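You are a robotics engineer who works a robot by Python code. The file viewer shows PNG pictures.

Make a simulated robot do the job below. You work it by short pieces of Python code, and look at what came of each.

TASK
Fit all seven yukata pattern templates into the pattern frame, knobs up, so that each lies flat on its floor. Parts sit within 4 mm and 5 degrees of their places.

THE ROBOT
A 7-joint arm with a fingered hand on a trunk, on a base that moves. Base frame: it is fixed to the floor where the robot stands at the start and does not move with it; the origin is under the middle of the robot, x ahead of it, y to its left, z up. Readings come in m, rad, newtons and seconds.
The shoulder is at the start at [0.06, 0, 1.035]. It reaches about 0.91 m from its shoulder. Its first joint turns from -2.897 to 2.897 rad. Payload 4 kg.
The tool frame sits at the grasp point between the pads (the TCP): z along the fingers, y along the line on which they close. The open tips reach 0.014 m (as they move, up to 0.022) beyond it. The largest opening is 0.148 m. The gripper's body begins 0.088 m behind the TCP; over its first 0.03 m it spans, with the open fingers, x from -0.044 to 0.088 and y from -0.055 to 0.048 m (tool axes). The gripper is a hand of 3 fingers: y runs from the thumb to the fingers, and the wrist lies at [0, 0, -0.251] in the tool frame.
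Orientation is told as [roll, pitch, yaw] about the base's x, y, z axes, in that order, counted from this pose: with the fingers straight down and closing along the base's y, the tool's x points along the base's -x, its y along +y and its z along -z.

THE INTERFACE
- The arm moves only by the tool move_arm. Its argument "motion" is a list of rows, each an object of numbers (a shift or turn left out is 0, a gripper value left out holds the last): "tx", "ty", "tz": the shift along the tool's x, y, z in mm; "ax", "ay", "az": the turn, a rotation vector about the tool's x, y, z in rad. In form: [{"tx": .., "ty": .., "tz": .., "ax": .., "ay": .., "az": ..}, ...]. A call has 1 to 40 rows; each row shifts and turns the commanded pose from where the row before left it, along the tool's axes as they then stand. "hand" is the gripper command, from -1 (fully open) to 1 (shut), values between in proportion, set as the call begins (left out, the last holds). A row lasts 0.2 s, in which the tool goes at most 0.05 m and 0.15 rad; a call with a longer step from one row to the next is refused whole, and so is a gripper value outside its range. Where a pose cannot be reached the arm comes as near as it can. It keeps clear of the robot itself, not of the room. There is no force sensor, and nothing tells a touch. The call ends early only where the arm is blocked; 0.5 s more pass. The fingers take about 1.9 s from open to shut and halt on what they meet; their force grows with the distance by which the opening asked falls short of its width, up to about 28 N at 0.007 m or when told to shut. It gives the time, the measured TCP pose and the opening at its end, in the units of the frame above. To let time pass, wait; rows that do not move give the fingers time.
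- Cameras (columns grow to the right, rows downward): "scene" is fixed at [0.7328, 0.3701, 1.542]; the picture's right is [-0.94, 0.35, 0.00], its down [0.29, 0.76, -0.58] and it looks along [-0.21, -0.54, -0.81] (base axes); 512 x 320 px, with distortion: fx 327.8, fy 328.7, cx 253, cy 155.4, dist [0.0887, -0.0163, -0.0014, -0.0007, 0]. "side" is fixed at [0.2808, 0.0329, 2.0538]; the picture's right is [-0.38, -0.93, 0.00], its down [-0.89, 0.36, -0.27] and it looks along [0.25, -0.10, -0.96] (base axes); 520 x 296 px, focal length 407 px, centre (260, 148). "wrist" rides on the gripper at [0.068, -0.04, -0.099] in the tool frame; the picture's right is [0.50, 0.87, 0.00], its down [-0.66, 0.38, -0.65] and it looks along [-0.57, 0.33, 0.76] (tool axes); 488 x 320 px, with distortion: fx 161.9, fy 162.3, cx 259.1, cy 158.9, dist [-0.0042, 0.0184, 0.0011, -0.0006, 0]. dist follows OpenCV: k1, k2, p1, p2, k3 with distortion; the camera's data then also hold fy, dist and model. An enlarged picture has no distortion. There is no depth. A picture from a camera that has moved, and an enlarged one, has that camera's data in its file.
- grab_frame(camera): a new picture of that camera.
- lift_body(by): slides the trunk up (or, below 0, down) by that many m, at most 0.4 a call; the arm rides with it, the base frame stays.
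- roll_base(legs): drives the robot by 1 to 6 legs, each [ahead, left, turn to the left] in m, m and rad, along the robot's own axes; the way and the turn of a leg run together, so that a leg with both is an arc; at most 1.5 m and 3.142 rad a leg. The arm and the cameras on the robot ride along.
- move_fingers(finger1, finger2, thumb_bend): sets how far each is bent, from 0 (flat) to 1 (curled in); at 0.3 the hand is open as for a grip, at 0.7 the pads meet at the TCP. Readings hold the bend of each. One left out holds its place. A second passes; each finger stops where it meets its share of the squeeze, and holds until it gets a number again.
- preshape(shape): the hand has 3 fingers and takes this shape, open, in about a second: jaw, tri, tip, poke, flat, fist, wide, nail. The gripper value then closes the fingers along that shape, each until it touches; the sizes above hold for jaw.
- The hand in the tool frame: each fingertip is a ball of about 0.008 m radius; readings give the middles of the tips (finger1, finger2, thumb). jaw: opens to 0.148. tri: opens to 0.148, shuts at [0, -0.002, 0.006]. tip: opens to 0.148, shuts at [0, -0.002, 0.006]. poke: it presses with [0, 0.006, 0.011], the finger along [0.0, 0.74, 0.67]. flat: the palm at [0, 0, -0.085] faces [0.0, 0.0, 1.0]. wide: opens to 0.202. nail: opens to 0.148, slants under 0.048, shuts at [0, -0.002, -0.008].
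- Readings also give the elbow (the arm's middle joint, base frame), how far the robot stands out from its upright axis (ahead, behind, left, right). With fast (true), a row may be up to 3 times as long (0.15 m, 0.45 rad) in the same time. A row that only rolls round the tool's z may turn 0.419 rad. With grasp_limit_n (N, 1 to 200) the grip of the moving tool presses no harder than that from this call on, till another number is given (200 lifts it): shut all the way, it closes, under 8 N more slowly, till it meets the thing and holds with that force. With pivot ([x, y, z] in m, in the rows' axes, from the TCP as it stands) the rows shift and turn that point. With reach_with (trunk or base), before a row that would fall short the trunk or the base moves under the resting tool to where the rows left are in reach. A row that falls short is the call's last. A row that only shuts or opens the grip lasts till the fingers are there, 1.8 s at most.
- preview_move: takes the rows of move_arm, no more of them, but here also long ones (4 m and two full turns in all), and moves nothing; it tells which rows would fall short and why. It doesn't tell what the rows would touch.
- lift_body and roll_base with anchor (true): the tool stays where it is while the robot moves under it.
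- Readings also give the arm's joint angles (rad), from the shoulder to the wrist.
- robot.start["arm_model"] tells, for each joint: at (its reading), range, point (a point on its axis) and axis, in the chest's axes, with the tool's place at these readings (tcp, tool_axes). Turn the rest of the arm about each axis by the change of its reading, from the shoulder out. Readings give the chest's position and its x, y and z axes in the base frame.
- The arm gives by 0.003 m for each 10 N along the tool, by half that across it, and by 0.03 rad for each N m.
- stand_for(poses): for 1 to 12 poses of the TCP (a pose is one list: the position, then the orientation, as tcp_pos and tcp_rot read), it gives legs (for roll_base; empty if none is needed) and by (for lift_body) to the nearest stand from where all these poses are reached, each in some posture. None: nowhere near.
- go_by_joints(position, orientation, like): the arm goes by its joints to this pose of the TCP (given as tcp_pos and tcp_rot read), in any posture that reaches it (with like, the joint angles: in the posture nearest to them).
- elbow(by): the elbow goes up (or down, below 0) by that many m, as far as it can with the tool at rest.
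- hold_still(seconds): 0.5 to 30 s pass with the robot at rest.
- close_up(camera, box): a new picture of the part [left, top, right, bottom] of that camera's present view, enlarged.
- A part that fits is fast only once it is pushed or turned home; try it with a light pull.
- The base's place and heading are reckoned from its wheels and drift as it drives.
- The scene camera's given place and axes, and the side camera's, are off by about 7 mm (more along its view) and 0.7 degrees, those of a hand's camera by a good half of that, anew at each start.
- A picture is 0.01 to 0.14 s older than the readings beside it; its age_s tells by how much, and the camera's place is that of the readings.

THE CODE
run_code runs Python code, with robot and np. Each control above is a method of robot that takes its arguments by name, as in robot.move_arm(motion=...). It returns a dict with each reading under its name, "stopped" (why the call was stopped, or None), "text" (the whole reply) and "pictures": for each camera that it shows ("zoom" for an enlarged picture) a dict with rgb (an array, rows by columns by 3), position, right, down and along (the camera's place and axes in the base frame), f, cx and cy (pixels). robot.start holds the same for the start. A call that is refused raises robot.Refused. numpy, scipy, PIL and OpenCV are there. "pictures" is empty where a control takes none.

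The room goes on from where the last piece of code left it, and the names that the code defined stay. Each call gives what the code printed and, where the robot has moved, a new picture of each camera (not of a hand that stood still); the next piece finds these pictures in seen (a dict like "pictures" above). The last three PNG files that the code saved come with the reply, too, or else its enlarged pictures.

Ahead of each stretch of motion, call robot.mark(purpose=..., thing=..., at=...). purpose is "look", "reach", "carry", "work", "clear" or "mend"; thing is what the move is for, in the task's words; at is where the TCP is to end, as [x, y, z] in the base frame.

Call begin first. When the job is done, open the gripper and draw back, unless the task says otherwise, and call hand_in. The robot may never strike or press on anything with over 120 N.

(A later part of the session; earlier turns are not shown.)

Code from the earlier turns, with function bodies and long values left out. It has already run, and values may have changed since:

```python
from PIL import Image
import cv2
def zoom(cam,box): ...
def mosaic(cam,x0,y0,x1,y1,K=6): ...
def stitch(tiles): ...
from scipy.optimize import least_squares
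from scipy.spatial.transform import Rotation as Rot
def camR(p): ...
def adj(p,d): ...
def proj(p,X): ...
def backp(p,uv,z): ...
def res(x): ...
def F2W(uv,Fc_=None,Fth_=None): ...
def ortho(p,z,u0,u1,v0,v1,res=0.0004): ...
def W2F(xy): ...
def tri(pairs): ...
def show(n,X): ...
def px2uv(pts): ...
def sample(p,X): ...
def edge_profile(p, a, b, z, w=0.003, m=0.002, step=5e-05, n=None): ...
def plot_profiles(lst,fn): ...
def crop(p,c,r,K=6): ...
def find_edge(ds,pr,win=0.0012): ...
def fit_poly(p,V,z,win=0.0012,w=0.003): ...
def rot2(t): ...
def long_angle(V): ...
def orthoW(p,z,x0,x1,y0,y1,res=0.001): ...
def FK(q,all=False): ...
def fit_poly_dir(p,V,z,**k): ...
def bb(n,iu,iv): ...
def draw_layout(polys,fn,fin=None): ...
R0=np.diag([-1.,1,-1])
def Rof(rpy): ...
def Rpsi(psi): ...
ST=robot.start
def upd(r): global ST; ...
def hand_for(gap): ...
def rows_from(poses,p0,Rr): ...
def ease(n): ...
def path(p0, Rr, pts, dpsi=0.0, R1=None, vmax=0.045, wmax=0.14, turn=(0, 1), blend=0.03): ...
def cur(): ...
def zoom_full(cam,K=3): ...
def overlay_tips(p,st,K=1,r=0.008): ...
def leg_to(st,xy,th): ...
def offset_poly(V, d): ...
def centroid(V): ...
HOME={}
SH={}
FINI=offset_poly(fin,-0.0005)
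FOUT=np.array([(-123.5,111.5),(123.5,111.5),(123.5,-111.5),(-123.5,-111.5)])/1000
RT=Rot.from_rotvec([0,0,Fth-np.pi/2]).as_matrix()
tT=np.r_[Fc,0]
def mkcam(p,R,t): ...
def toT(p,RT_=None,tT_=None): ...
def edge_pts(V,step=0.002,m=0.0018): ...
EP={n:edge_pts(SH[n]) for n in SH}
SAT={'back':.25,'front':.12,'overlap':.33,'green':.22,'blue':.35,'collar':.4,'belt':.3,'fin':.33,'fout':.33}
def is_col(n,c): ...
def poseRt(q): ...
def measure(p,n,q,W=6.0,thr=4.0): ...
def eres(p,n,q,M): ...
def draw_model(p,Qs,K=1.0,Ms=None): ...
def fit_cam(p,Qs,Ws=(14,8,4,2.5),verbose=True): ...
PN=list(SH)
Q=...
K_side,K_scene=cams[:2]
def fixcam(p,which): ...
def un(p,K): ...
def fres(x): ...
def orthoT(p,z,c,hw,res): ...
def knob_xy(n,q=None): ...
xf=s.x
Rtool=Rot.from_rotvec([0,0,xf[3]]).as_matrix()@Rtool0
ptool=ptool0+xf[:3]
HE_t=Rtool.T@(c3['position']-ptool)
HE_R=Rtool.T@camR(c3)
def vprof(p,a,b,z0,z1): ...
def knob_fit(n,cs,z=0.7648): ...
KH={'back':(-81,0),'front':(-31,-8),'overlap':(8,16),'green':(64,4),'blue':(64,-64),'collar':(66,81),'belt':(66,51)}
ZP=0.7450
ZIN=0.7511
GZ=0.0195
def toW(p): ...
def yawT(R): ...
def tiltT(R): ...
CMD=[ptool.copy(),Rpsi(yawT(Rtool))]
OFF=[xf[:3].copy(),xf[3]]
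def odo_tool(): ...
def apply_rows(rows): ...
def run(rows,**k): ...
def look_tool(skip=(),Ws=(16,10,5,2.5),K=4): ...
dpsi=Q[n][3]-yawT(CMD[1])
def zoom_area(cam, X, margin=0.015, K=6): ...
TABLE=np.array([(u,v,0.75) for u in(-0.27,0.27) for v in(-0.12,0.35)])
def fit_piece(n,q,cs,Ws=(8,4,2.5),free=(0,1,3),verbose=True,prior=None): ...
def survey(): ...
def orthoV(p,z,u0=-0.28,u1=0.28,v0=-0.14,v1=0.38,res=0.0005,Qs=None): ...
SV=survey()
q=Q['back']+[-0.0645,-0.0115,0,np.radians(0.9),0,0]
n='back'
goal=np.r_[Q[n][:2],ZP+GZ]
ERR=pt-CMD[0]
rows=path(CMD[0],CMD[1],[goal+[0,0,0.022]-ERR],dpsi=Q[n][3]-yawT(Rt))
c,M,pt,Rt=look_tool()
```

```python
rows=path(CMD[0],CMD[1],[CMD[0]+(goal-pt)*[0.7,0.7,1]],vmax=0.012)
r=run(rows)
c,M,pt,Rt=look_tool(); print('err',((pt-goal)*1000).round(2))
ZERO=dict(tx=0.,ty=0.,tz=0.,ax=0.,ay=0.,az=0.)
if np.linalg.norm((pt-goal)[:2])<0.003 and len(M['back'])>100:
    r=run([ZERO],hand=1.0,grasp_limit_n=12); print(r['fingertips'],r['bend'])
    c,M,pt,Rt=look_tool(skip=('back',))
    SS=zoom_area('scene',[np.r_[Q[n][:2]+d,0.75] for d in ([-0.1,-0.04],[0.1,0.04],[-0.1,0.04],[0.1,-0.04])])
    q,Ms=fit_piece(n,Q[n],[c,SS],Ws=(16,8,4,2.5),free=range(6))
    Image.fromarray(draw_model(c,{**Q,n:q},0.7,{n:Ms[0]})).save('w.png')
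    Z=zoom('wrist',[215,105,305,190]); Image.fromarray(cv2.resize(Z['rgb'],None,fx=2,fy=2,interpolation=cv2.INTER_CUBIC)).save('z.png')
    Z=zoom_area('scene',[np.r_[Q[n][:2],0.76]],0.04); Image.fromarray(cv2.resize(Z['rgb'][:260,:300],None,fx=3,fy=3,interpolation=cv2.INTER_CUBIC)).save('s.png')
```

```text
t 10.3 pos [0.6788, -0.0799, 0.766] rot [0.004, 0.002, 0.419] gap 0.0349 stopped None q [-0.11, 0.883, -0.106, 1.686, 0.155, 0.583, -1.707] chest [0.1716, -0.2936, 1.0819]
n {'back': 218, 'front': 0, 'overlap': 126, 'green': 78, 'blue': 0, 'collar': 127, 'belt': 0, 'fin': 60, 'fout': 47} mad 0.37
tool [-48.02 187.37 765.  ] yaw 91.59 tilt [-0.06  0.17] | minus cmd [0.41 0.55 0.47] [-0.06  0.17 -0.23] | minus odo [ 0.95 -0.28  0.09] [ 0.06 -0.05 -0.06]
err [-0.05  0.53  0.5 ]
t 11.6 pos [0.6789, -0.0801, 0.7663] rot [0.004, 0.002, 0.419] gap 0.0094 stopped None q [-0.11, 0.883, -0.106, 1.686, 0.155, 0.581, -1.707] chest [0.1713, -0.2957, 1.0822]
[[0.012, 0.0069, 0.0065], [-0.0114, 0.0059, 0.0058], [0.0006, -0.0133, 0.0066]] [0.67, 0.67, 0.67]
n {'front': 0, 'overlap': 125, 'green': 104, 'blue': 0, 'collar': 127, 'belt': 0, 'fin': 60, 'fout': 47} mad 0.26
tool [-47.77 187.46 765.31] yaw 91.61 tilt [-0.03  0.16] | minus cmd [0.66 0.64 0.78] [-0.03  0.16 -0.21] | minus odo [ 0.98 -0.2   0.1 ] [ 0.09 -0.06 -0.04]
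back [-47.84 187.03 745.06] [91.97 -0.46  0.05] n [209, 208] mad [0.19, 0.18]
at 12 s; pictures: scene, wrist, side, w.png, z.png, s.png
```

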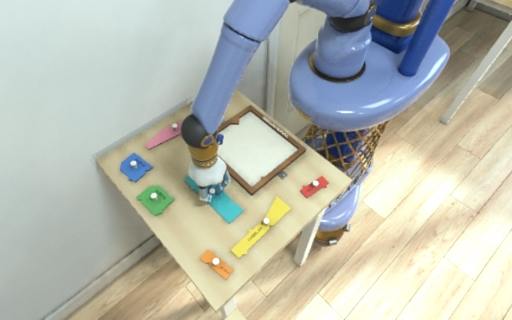

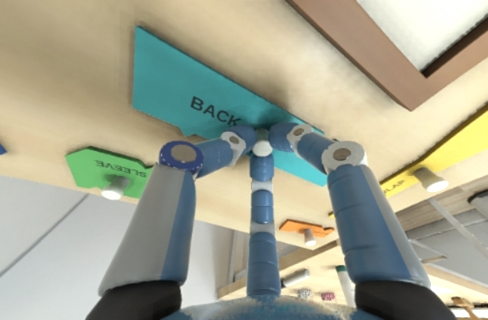

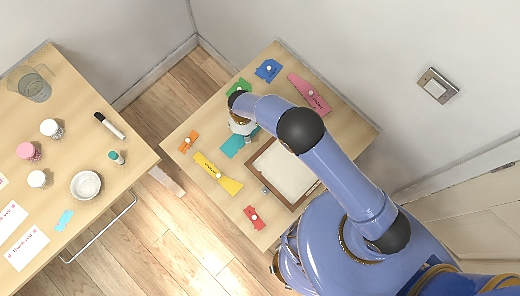

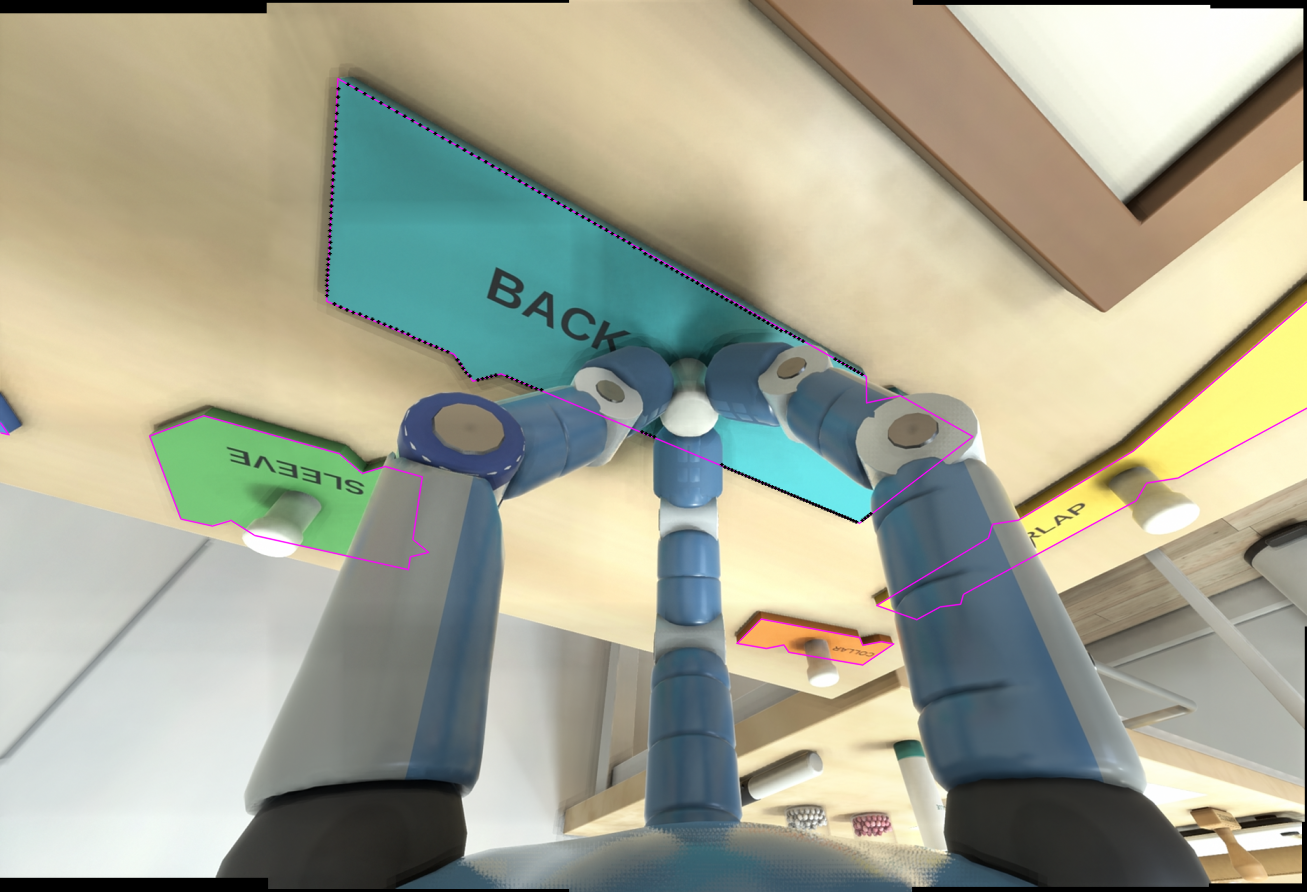

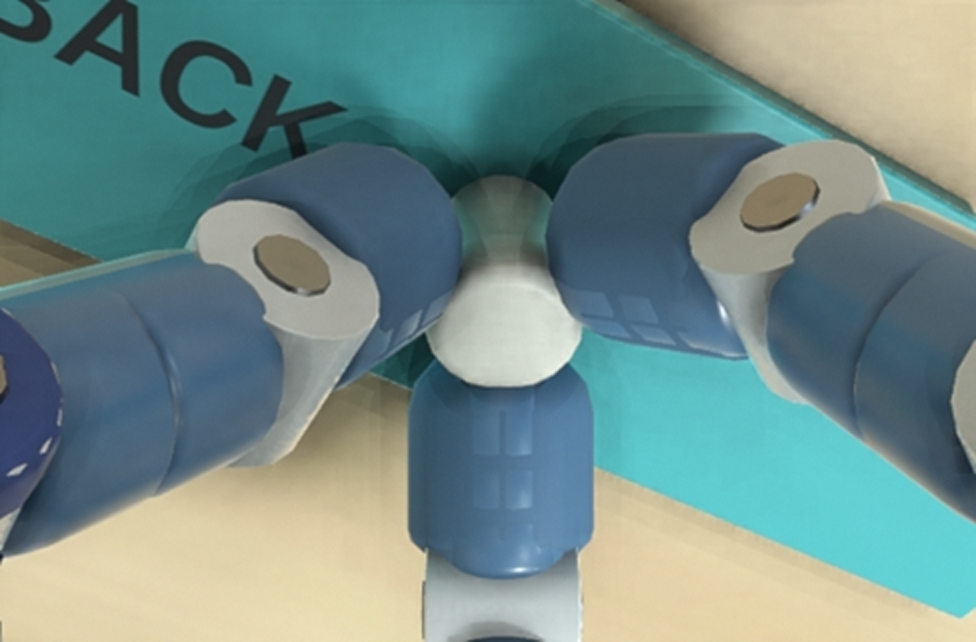

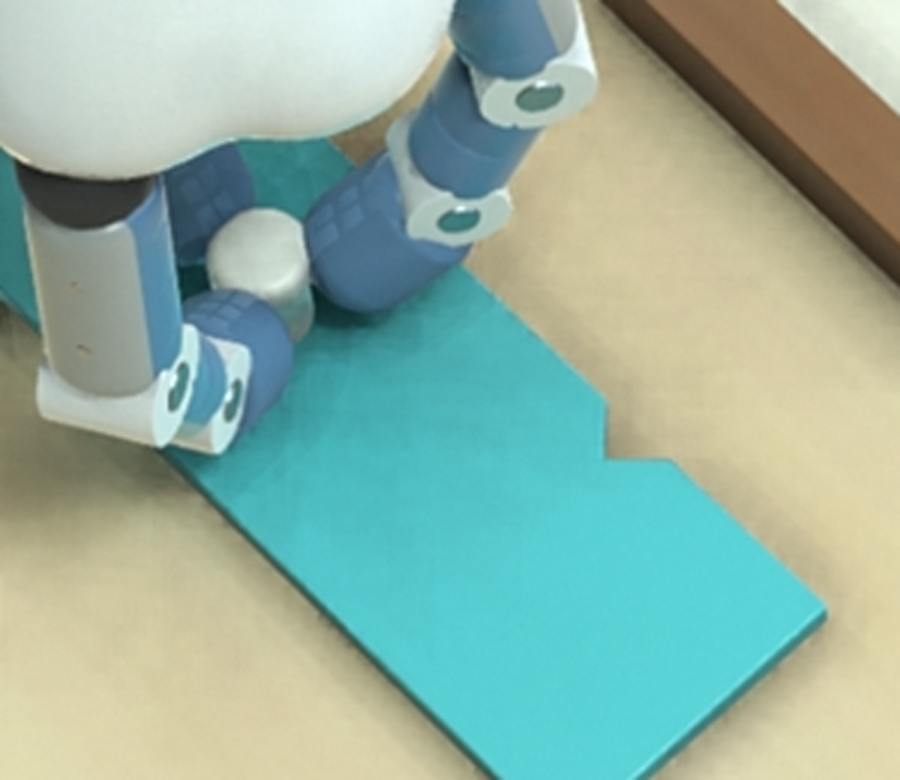

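```python
LABEL={'back':'BACK template','front':'FRONT template','overlap':'OVERLAP template','green':'green SLEEVE template','blue':'blue SLEEVE template','collar':'COLLAR template','belt':'BELT template'}
PLACED=[]; HELD={}
def q_from(R,t):
    z=R[:,2]; ax=np.cross([0,0,1],z); tv=ax*np.arcsin(np.linalg.norm(ax))/max(np.linalg.norm(ax),1e-12)
    Rz=Rot.from_rotvec(tv).as_matrix().T@R; return np.r_[t,np.arctan2(Rz[1,0],Rz[0,0]),tv[:2]]
def set_held(q,pt,Rt):
    R,t=poseRt(q); HELD['R']=Rt.T@R; HELD['t']=Rt.T@(t-pt)
def poly_at(n,q,dz=0.0):
    R,t=poseRt(q); return np.c_[SH[n],np.full(len(SH[n]),dz)]@R.T+t
def sdist(P,V): # signed distance of points to polygon, >0 outside
    C=(V*1e4).astype(np.float32).reshape(-1,1,2); return np.array([-cv2.pointPolygonTest(C,(float(p[0]*1e4),float(p[1]*1e4)),True) for p in P])/1e4
def clear(n,q,others=None):
    V=poly_at(n,q,-0.002)[:,:2]; out={'frame':min((-sdist(V,FINI)).min(),sdist(FINI,V).min())}
    for m in (PLACED if others is None else others):
        if m==n: continue
        U=poly_at(m,Q[m])[:,:2]; d=min(sdist(V,U).min(),sdist(U,V).min())
        if d<0.006: out[m]=d
    return {k:round(v*1000,2) for k,v in out.items()}
def area_of(n,q): return poly_at(n,q)
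def assess(n,Ws=(14,8,4,2.5,2),pic=True,q0=None):
    global pt,Rt,qh,cw,CS
    Wp=zoom_full('wrist',4); p,R=odo_tool(); c=mkcam(Wp,R@HE_R,p+R@HE_t)
    stat={m:Q[m] for m in Q if m!=n}
    c,_=fit_cam(c,stat,Ws=(16,10,5,3),verbose=False)
    Rt=camR(c)@HE_R.T; pt=c['position']-Rt@HE_t
    q=q_from(Rt@HELD['R'],pt+Rt@HELD['t']) if q0 is None else q0
    X=area_of(n,q); CS=[zoom_area('scene',X,0.025),zoom_area('side',X,0.025)]
    for W in Ws:
        Mst={m:measure(c,m,stat[m],min(W,3)) for m in stat}; Mp=[measure(c,n,q,W*1.5)]+[measure(k,n,q,W*0.7+0.6) for k in CS]
        def f(x):
            cc=adj(c,x[:6]); qq=q+x[6:]
            return np.concatenate([eres(cc,m,stat[m],Mst[m])+0.15 for m in stat]+[eres(k,n,qq,M)+b for k,M,b in zip([cc]+CS,Mp,(0.12,0.1,0))]+[x*3])
        s=least_squares(f,np.zeros(12),loss='cauchy',f_scale=max(0.4,W/5),x_scale=0.001); c=adj(c,s.x[:6]); q=q+s.x[6:]
    Rt=camR(c)@HE_R.T; pt=c['position']-Rt@HE_t; qh=q; cw=c; set_held(q,pt,Rt)
    print('tool',(pt*1000).round(2),'yaw',np.degrees(yawT(Rt)).round(2),'tilt',np.degrees(tiltT(Rt)).round(2),'| minus cmd',((pt-CMD[0])*1000).round(2),np.degrees(Rot.from_matrix(Rt@CMD[1].T).as_rotvec()).round(2))
    print(n,'off home',((q[:3]-np.r_[HOME[n],ZIN])*1000).round(2),'yaw,tilts',np.degrees(q[3:]).round(2),'n',[len(M) for M in Mp],sum(len(M) for M in Mst.values()),'mad',[np.median(np.abs(eres(k,n,q,M))).round(2).item() if len(M) else None for k,M in zip([c]+CS,Mp)])
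    print(' in hand',(HELD['t']*1000).round(2),'bottom z range',(poly_at(n,q,-0.004)[:,2].min()*1000).round(1),(poly_at(n,q,-0.004)[:,2].max()*1000).round(1),'clear',clear(n,q))
    if pic:
        Image.fromarray(draw_model(c,{**stat,n:q},0.7,{**Mst,n:Mp[0]})).save('w.png')
        Image.fromarray(np.hstack([orthoV(k,q[2],-0.13,0.13,-0.12,0.12,0.0004,Qs={n:q}) for k in CS])).save('f.png')
    return q
def tool_for(qgoal,level=True):
    R,t=poseRt(qgoal); Rg=R@HELD['R'].T
    if not level: Rg=Rpsi(yawT(Rg))
    return t-Rg@HELD['t'],Rg
set_held(np.r_[q[:4],0,0],pt,Rt)
qg=np.r_[HOME[n]+[0.002,0],0.765,0,0,0]; pg,Rg=tool_for(qg,False)
robot.mark(purpose='carry',thing=LABEL[n],at=toW(pg-[0.002,0,0.014]))
zt=0.812
rows=path(CMD[0],CMD[1],[np.r_[CMD[0][:2],zt],np.r_[pg[:2],zt],pg],dpsi=yawT(Rg)-yawT(CMD[1]),turn=(0.1,0.9),blend=0.018,vmax=0.03)
print(len(rows)); r=run(rows)
q=assess(n)
```

```text
17
t 15.5 pos [0.493, -0.1245, 0.7872] rot [-0.001, -0.005, -1.186] gap 0.0108 stopped None q [-0.435, 0.586, -0.312, 2.4, 0.749, 0.246, -0.576] chest [0.1726, -0.2953, 1.0827]
tool [-79.06  -0.02 785.69] yaw -0.33 tilt [-0.12 -0.24] | minus cmd [-0.49  0.01  0.43] [-0.12 -0.24  0.03]
back off home [ 1.61  0.04 14.38] yaw,tilts [-0.94 -0.09 -1.71] n [210, 254, 186] 966 mad [0.38, 0.14, 0.29]
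 in hand [ 0.42  0.09 20.21] bottom z range 760.6 762.5 clear {'frame': np.float64(0.54)}
at 15 s; pictures: scene, wrist, side, w.png, f.png
```

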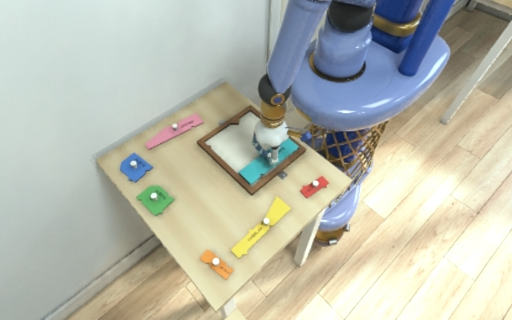

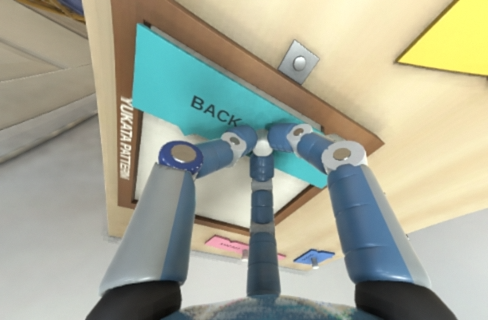

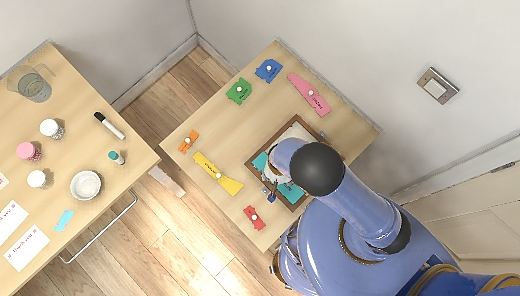

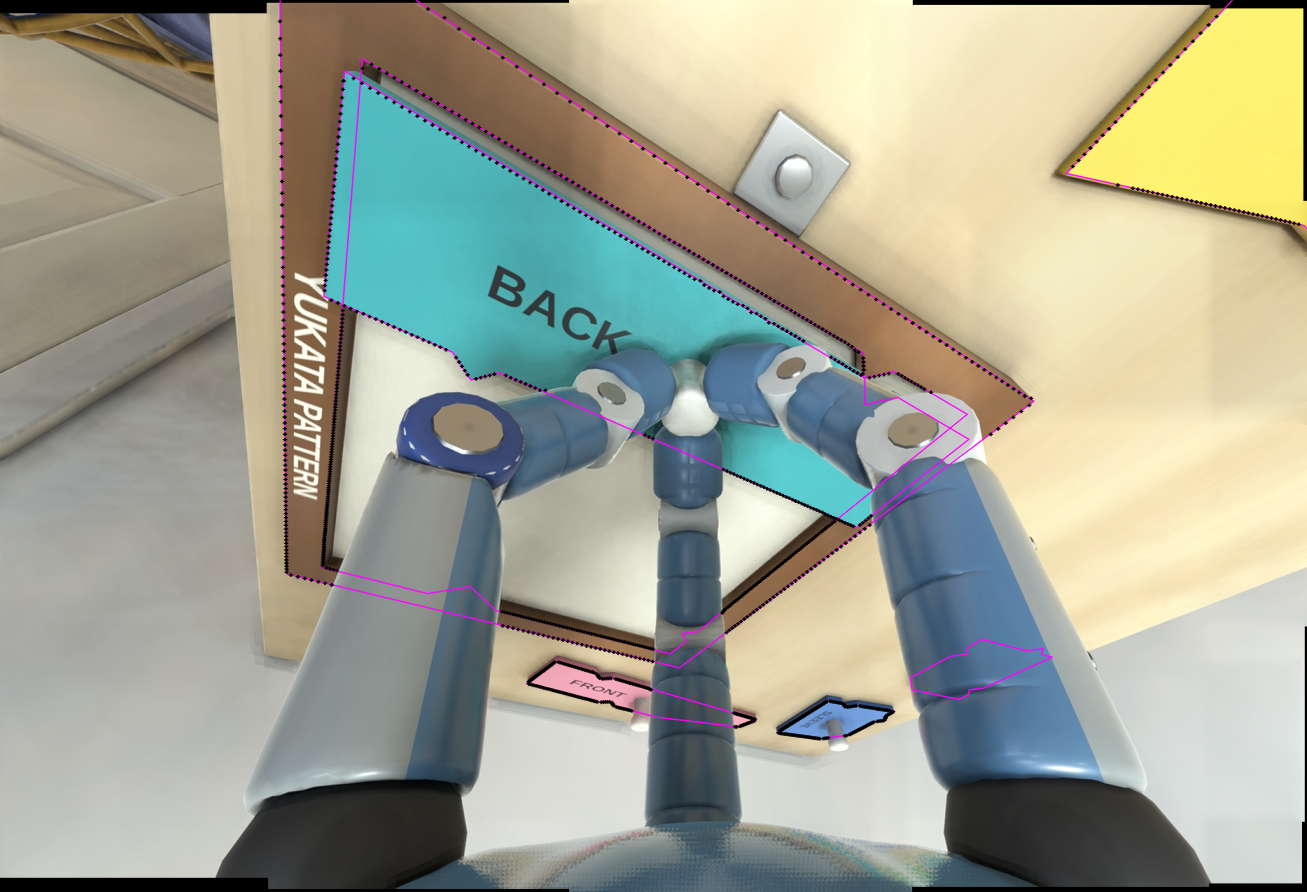

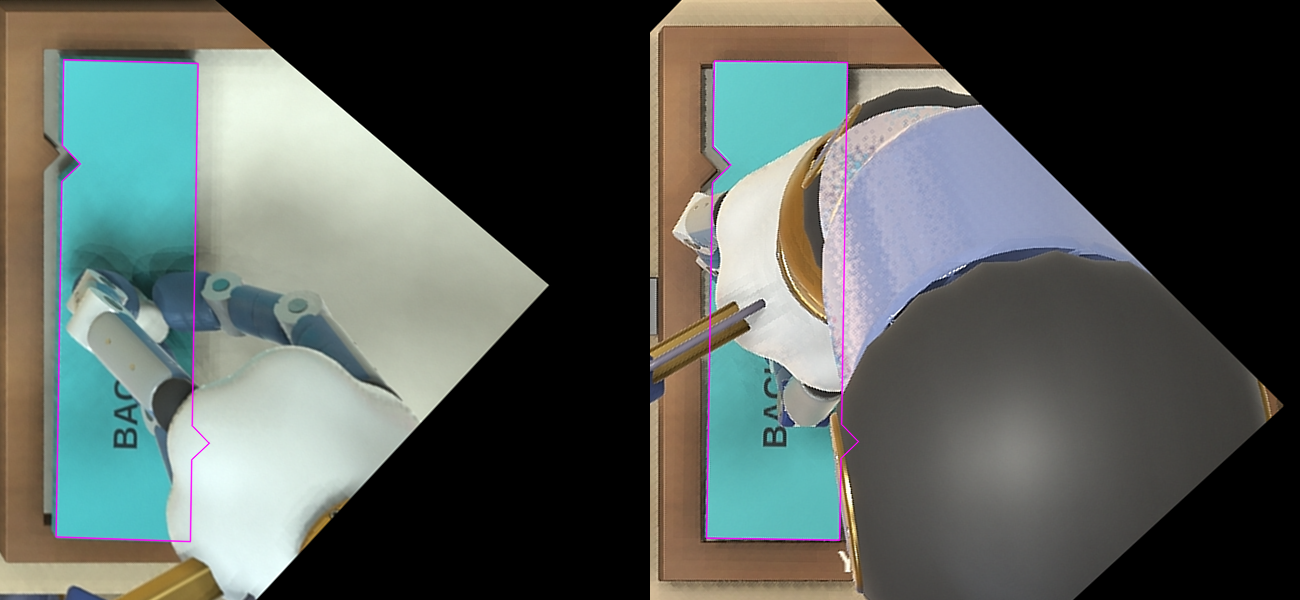

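```python
def nudge(qgoal,level=True,vmax=0.004,gain=1.0,**k):
    pg,Rg=tool_for(qgoal,True)
    dR=Rot.from_matrix(Rg@Rt.T).as_rotvec()
    if not level:
        dR=np.array([0,0,qgoal[3]-qh[3]]); pg=qgoal[:3]-Rot.from_rotvec(dR).as_matrix()@Rt@HELD['t']
    R1=Rot.from_rotvec(dR*gain).as_matrix()@CMD[1]; d=(pg-pt)*[gain,gain,1]
    print('shift',(d*1000).round(2),'turn',np.degrees(dR).round(2))
    return run(path(CMD[0],CMD[1],[CMD[0]+d],R1=R1,vmax=vmax),**k)
r=nudge(np.r_[HOME[n]+[0.0012,0],0.7605,0,0,0])
q=assess(n)
```

```text
shift [ 0.2  -0.05 -5.  ] turn [0.08 1.71 0.94]
t 16.3 pos [0.4933, -0.1239, 0.783] rot [0.004, 0.028, -1.169] gap 0.0108 stopped None q [-0.319, 0.59, -0.22, 2.403, 0.78, 0.215, -0.661] chest [0.1726, -0.2952, 1.0827]
tool [-78.83  -0.05 780.61] yaw 0.69 tilt [0.14 1.75] | minus cmd [-0.46  0.02  0.36] [0.09 0.04 0.1 ]
back off home [ 1.11 -0.    9.28] yaw,tilts [0.17 0.32 0.13] n [210, 255, 209] 987 mad [0.31, 0.13, 0.25]
 in hand [ 0.44  0.   20.26] bottom z range 755.8 757.0 clear {'frame': np.float64(0.91)}
at 16 s; pictures: scene, wrist, side, w.png, f.png
```

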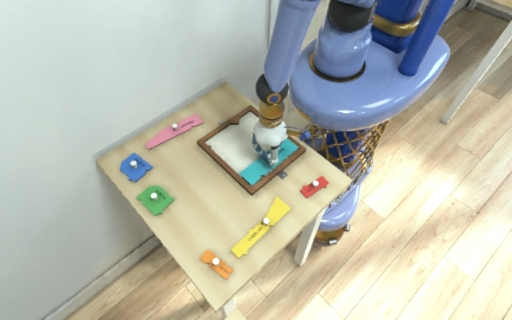

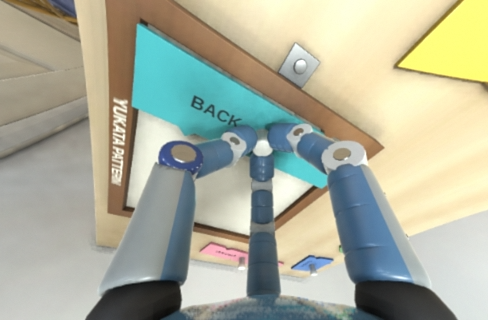

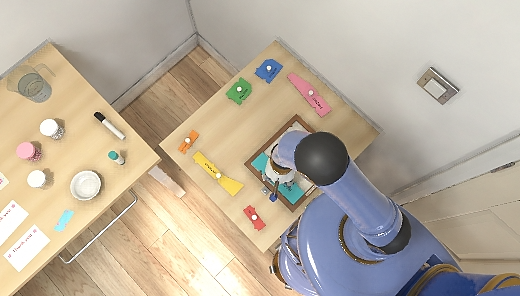

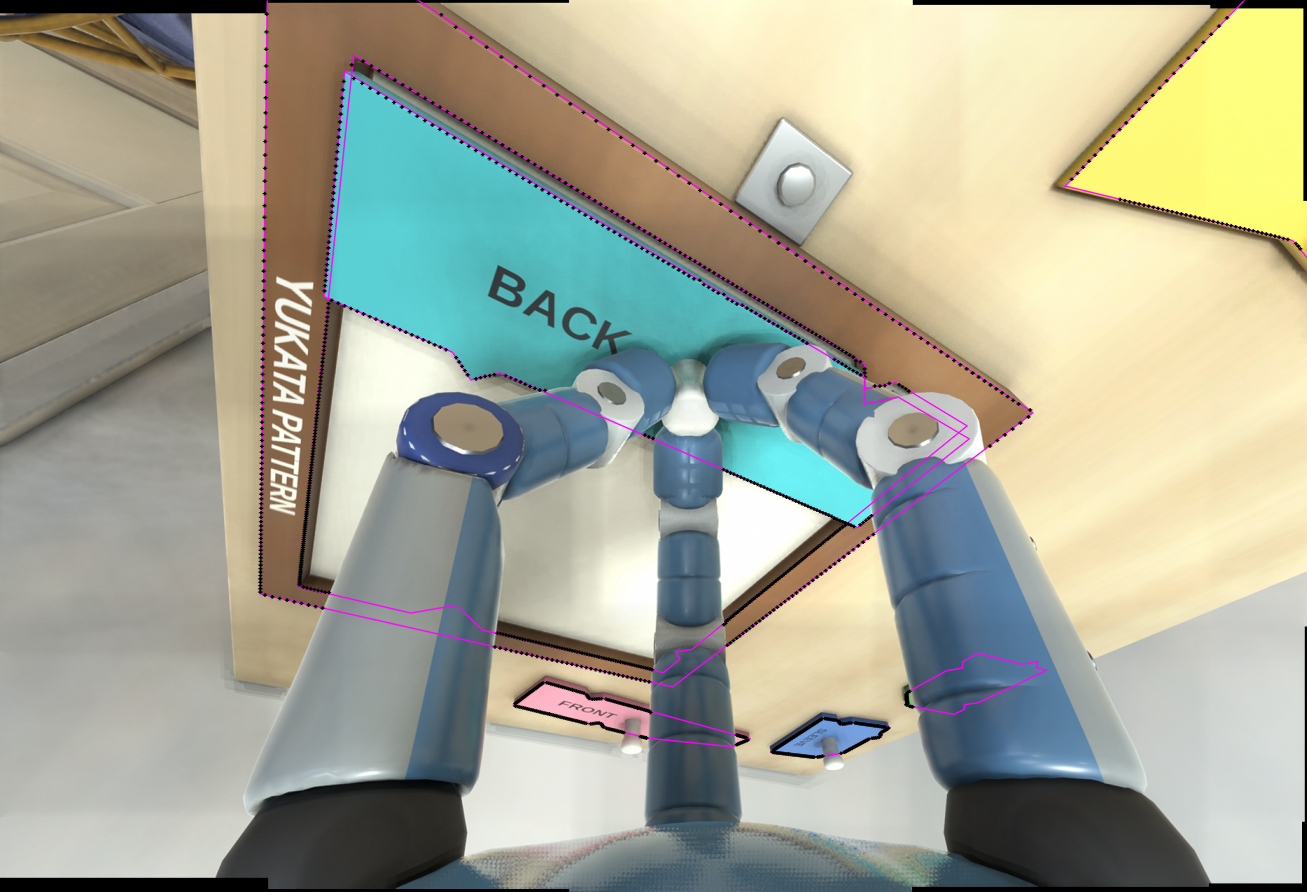

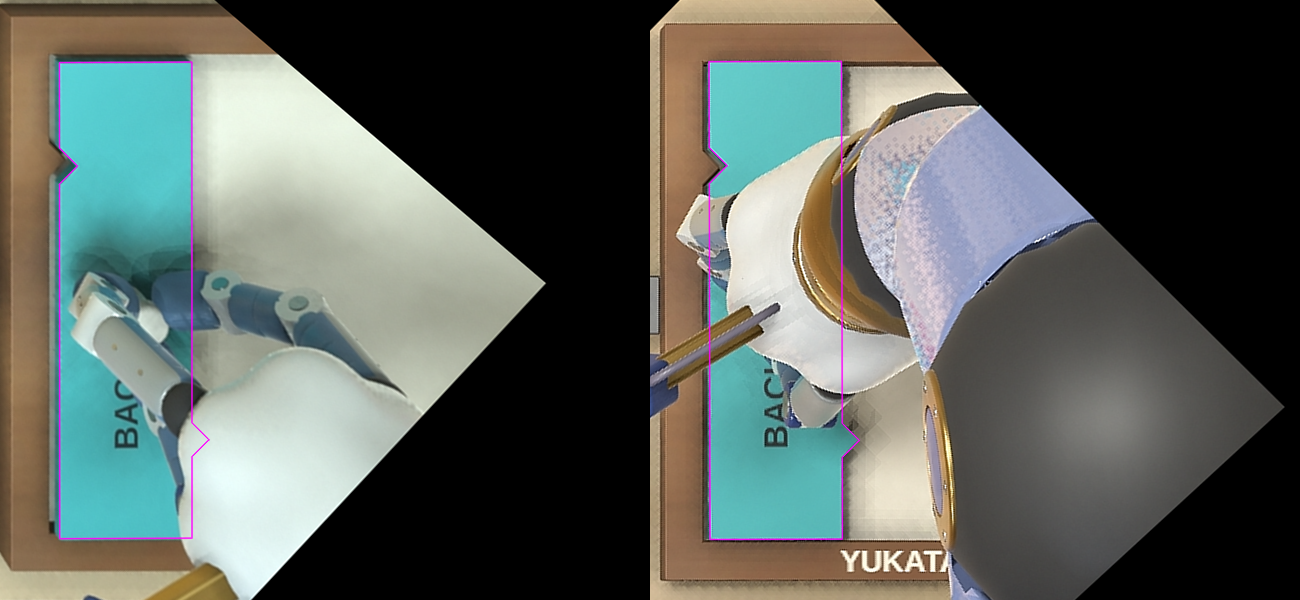

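```python
r=nudge(np.r_[HOME[n]+[-0.0002,0],ZIN-0.0001,0,0,0],vmax=0.003)
q=assess(n)
```

```text
shift [-1.35  0.11 -9.37] turn [-0.32 -0.13 -0.17]
t 17.6 pos [0.4927, -0.1224, 0.774] rot [-0.008, 0.03, -1.169] gap 0.0113 stopped None q [-0.311, 0.62, -0.204, 2.388, 0.787, 0.209, -0.663] chest [0.1725, -0.2953, 1.0828]
tool [-80.63   0.03 772.76] yaw 0.67 tilt [-0.44  1.75] | minus cmd [-0.9  -0.01  1.88] [-0.17  0.16  0.27]
back off home [-0.06  0.24  1.9 ] yaw,tilts [0.03 0.08 0.55] n [203, 255, 207] 966 mad [0.18, 0.13, 0.31]
 in hand [-0.17  0.35 19.76] bottom z range 748.6 749.4 clear {'frame': np.float64(0.75)}
at 18 s; pictures: scene, wrist, side, w.png, f.png
```

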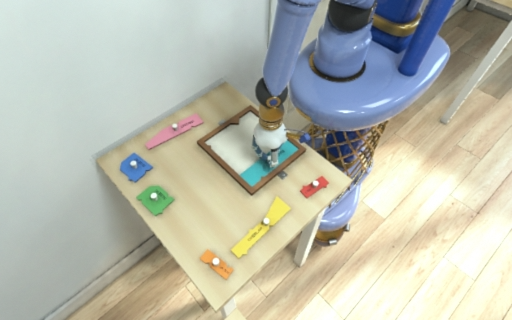

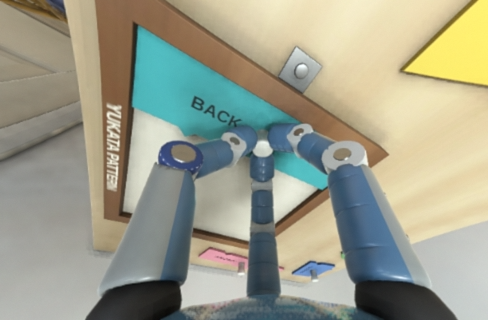

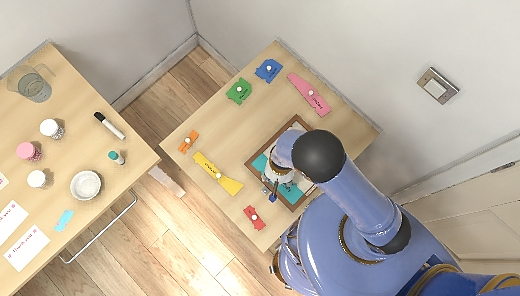

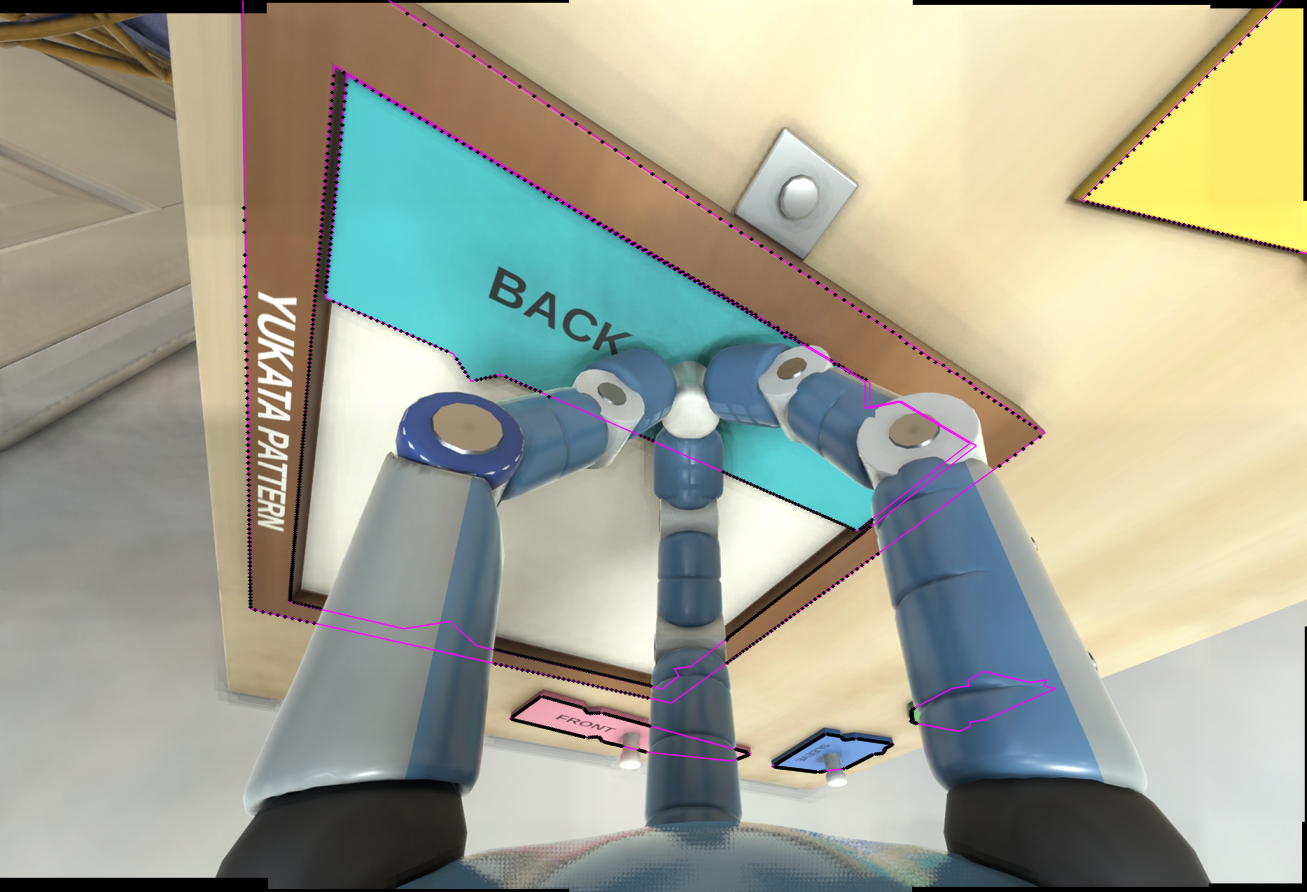

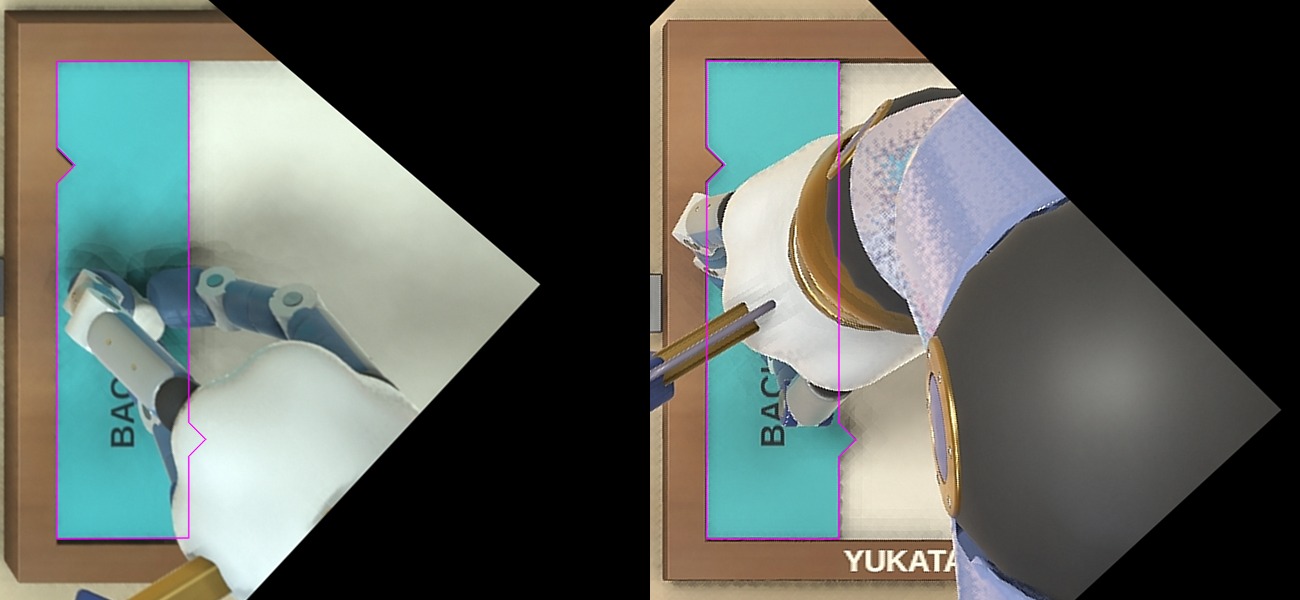

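```python
ZIN=0.7529
Zs=fixcam(zoom('side',[395,55,480,115]),'side'); Image.fromarray(cv2.resize(Zs['rgb'],None,fx=1.5,fy=1.5)).save('sw.png')
def hit_u(p,uv,u):
    d=camR(p)@np.array([(uv[0]-p['cx'])/p['f'],(uv[1]-p['cy'])/p['f'],1]); return p['position']+d*(u-p['position'][0])/d[0]
ps=fixcam(robot.start['pictures']['side'],'side')
for uv in [(417,84),(433,66),(460,90),(444,105)]: print(hit_u(ps,uv,0.298).round(3))
print('baseboard top (side)',hit_u(K_side,(1300,515),0.298).round(3),hit_u(K_side,(1278,932),0.298).round(3), 'bottom',backp(K_side,[(1270,955),(1050,770)],0.0).round(3))
goal=np.r_[Q['front'][:2],ZP+GZ+0.0005]
rows=path(CMD[0],CMD[1],[np.r_[CMD[0][:2],0.815],np.r_[goal[:2],0.815],goal+[0,0,0.022]],R1=Rpsi(Q['front'][3]),turn=(0.1,0.9),blend=0.02)
print(robot.preview_move(motion=rows)['text'])
```

```text
[ 0.298 -0.116  1.083]
[ 0.298 -0.115  1.184]
[ 0.298 -0.198  1.179]
[ 0.298 -0.201  1.089]
baseboard top (side) [ 0.298 -0.133  0.722] [ 0.298 -0.348  0.098] bottom [[ 0.308 -0.367  0.   ]
 [ 0.295 -0.129  0.   ]]
every row is in reach
fingertips at the last pose, as now bent (base frame): [[0.726, -0.331, 0.783], [0.73, -0.353, 0.784], [0.709, -0.348, 0.784]]
at 18 s; pictures: scene, wrist, side, sw.png
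```

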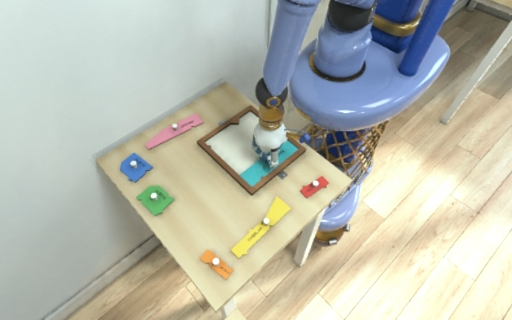

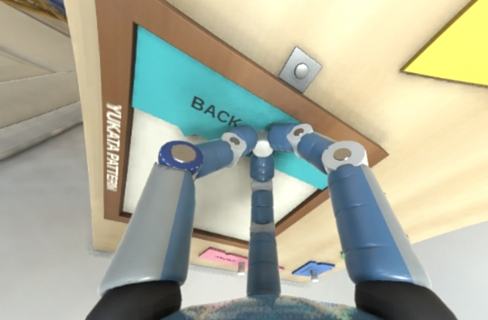

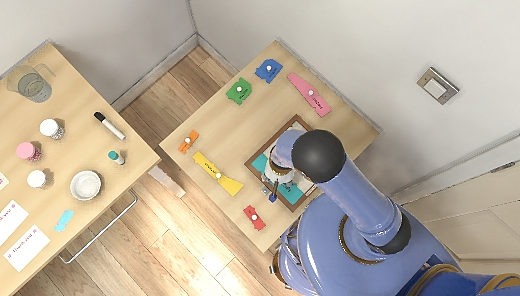

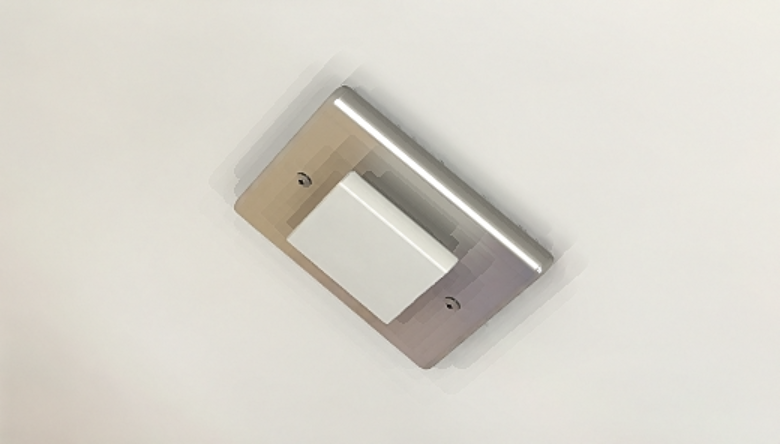

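```python
GAP=0.030
def release(n,unload=0.0):
    robot.mark(purpose='clear',thing=LABEL[n],at=toW(pt+[0,0,0.028]))
    p,R=CMD[0],CMD[1]
    zs=[unload*0.6,unload,unload+0.0005,unload+0.005,unload+0.014,unload+0.028]
    rows=rows_from([(p+[0,0,z],R) for z in zs],p,R)
    run(rows,hand=hand_for(GAP))
    if n not in PLACED: PLACED.append(n)
    Q[n]=np.r_[qh[:2],ZIN,qh[3],0,0]
def recheck(names,cs=None):
    cs=cs or survey()
    for m in names:
        q,Ms=fit_piece(m,Q[m],cs,Ws=(4,2.5,2),verbose=False); cnt=[len(M) for M in Ms]
        d=q-Q[m]
        if sum(cnt)>40: Q[m]=q
        print(' ',m,'n',cnt,'moved',(d[:2]*1000).round(2),np.degrees(d[3]).round(2),*(('| off home',((q[:2]-HOME[m])*1000).round(2),np.degrees(q[3]).round(2),clear(m,q)) if m in PLACED else ()))
    return cs
def approach(n,psi_place=0.0,zt=0.812):
    global goal,pt,Rt,cw,Mw
    goal=np.r_[Q[n][:2],ZP+GZ+0.0005]
    robot.mark(purpose='reach',thing=LABEL[n],at=toW(goal))
    psi=psi_place+Q[n][3]; dpsi=psi-yawT(CMD[1])
    d=goal[:2]-CMD[0][:2]; e=d/np.linalg.norm(d)
    rows=path(CMD[0],CMD[1],[np.r_[CMD[0][:2]+0.02*e,zt],np.r_[goal[:2]-0.01*e,zt],goal+[0,0,0.022]],dpsi=dpsi,R1=Rpsi(psi),turn=(0.0,0.92),blend=0.02)
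    t=robot.preview_move(motion=rows)['text']
    if not t.startswith('every row'): print(t); return
    run(rows)
    cw,Mw,pt,Rt=look_tool(); print('err',((pt-goal)*1000).round(2))
    Image.fromarray(draw_model(cw,Q,0.7,Mw)).save('w.png')
release('back',unload=0.0015)
recheck(PN)
approach('front')
SV=recheck(PN)
Image.fromarray(np.hstack([orthoV(k,ZIN,-0.13,0.13,-0.12,0.12,0.0004) for k in SV])).save('f.png')
```

```text
t 20.3 pos [0.4935, -0.1226, 0.8015] rot [-0.01, 0.03, -1.169] gap 0.0291 stopped None q [-0.438, 0.538, -0.349, 2.4, 0.733, 0.312, -0.604] chest [0.1721, -0.2942, 1.0832]
  back n [199, 284] moved [ 0.1  -0.05] -0.06 | off home [0.04 0.18] -0.03 {'frame': np.float64(0.81)}
  front n [292, 285] moved [-0.02 -0.03] -0.0
  overlap n [298, 294] moved [ 0.02 -0.02] 0.01
  green n [177, 177] moved [-0.05 -0.06] -0.04
  blue n [179, 179] moved [0.02 0.  ] -0.03
  collar n [133, 138] moved [-0.07 -0.03] 0.01
  belt n [139, 132] moved [-0.06 -0.08] 0.02
t 22.6 pos [0.724, -0.3458, 0.7874] rot [-0.001, 0.004, -1.313] gap 0.0291 stopped None q [0.175, 0.925, -0.487, 1.646, 0.6, 0.728, -0.841] chest [0.1722, -0.2944, 1.0836]
n {'back': 0, 'front': 197, 'overlap': 0, 'green': 0, 'blue': 119, 'collar': 0, 'belt': 0, 'fin': 0, 'fout': 0} mad 0.23
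tool [213.43 127.71 786.15] yaw -7.73 tilt [-0.07  0.43] | minus cmd [ 1.28  0.12 -0.85] [-0.06  0.43  0.15] | minus odo [-0.86 -1.27 -0.16] [-0.04  0.2  -0.15]
err [ 1.28  0.12 21.15]
  back n [315, 315] moved [-0.04  0.01] -0.02 | off home [-0.    0.19] -0.05 {'frame': np.float64(0.79)}
  front n [78, 267] moved [-0.05 -0.04] -0.03
  overlap n [298, 294] moved [-0. -0.] -0.0
  green n [177, 177] moved [-0.01 -0.01] -0.01
  blue n [179, 179] moved [-0.01 -0.  ] 0.0
  collar n [133, 138] moved [-0. -0.] 0.01
  belt n [139, 133] moved [ 0.   -0.01] -0.0
at 23 s; pictures: scene, wrist, side, w.png, f.png
```

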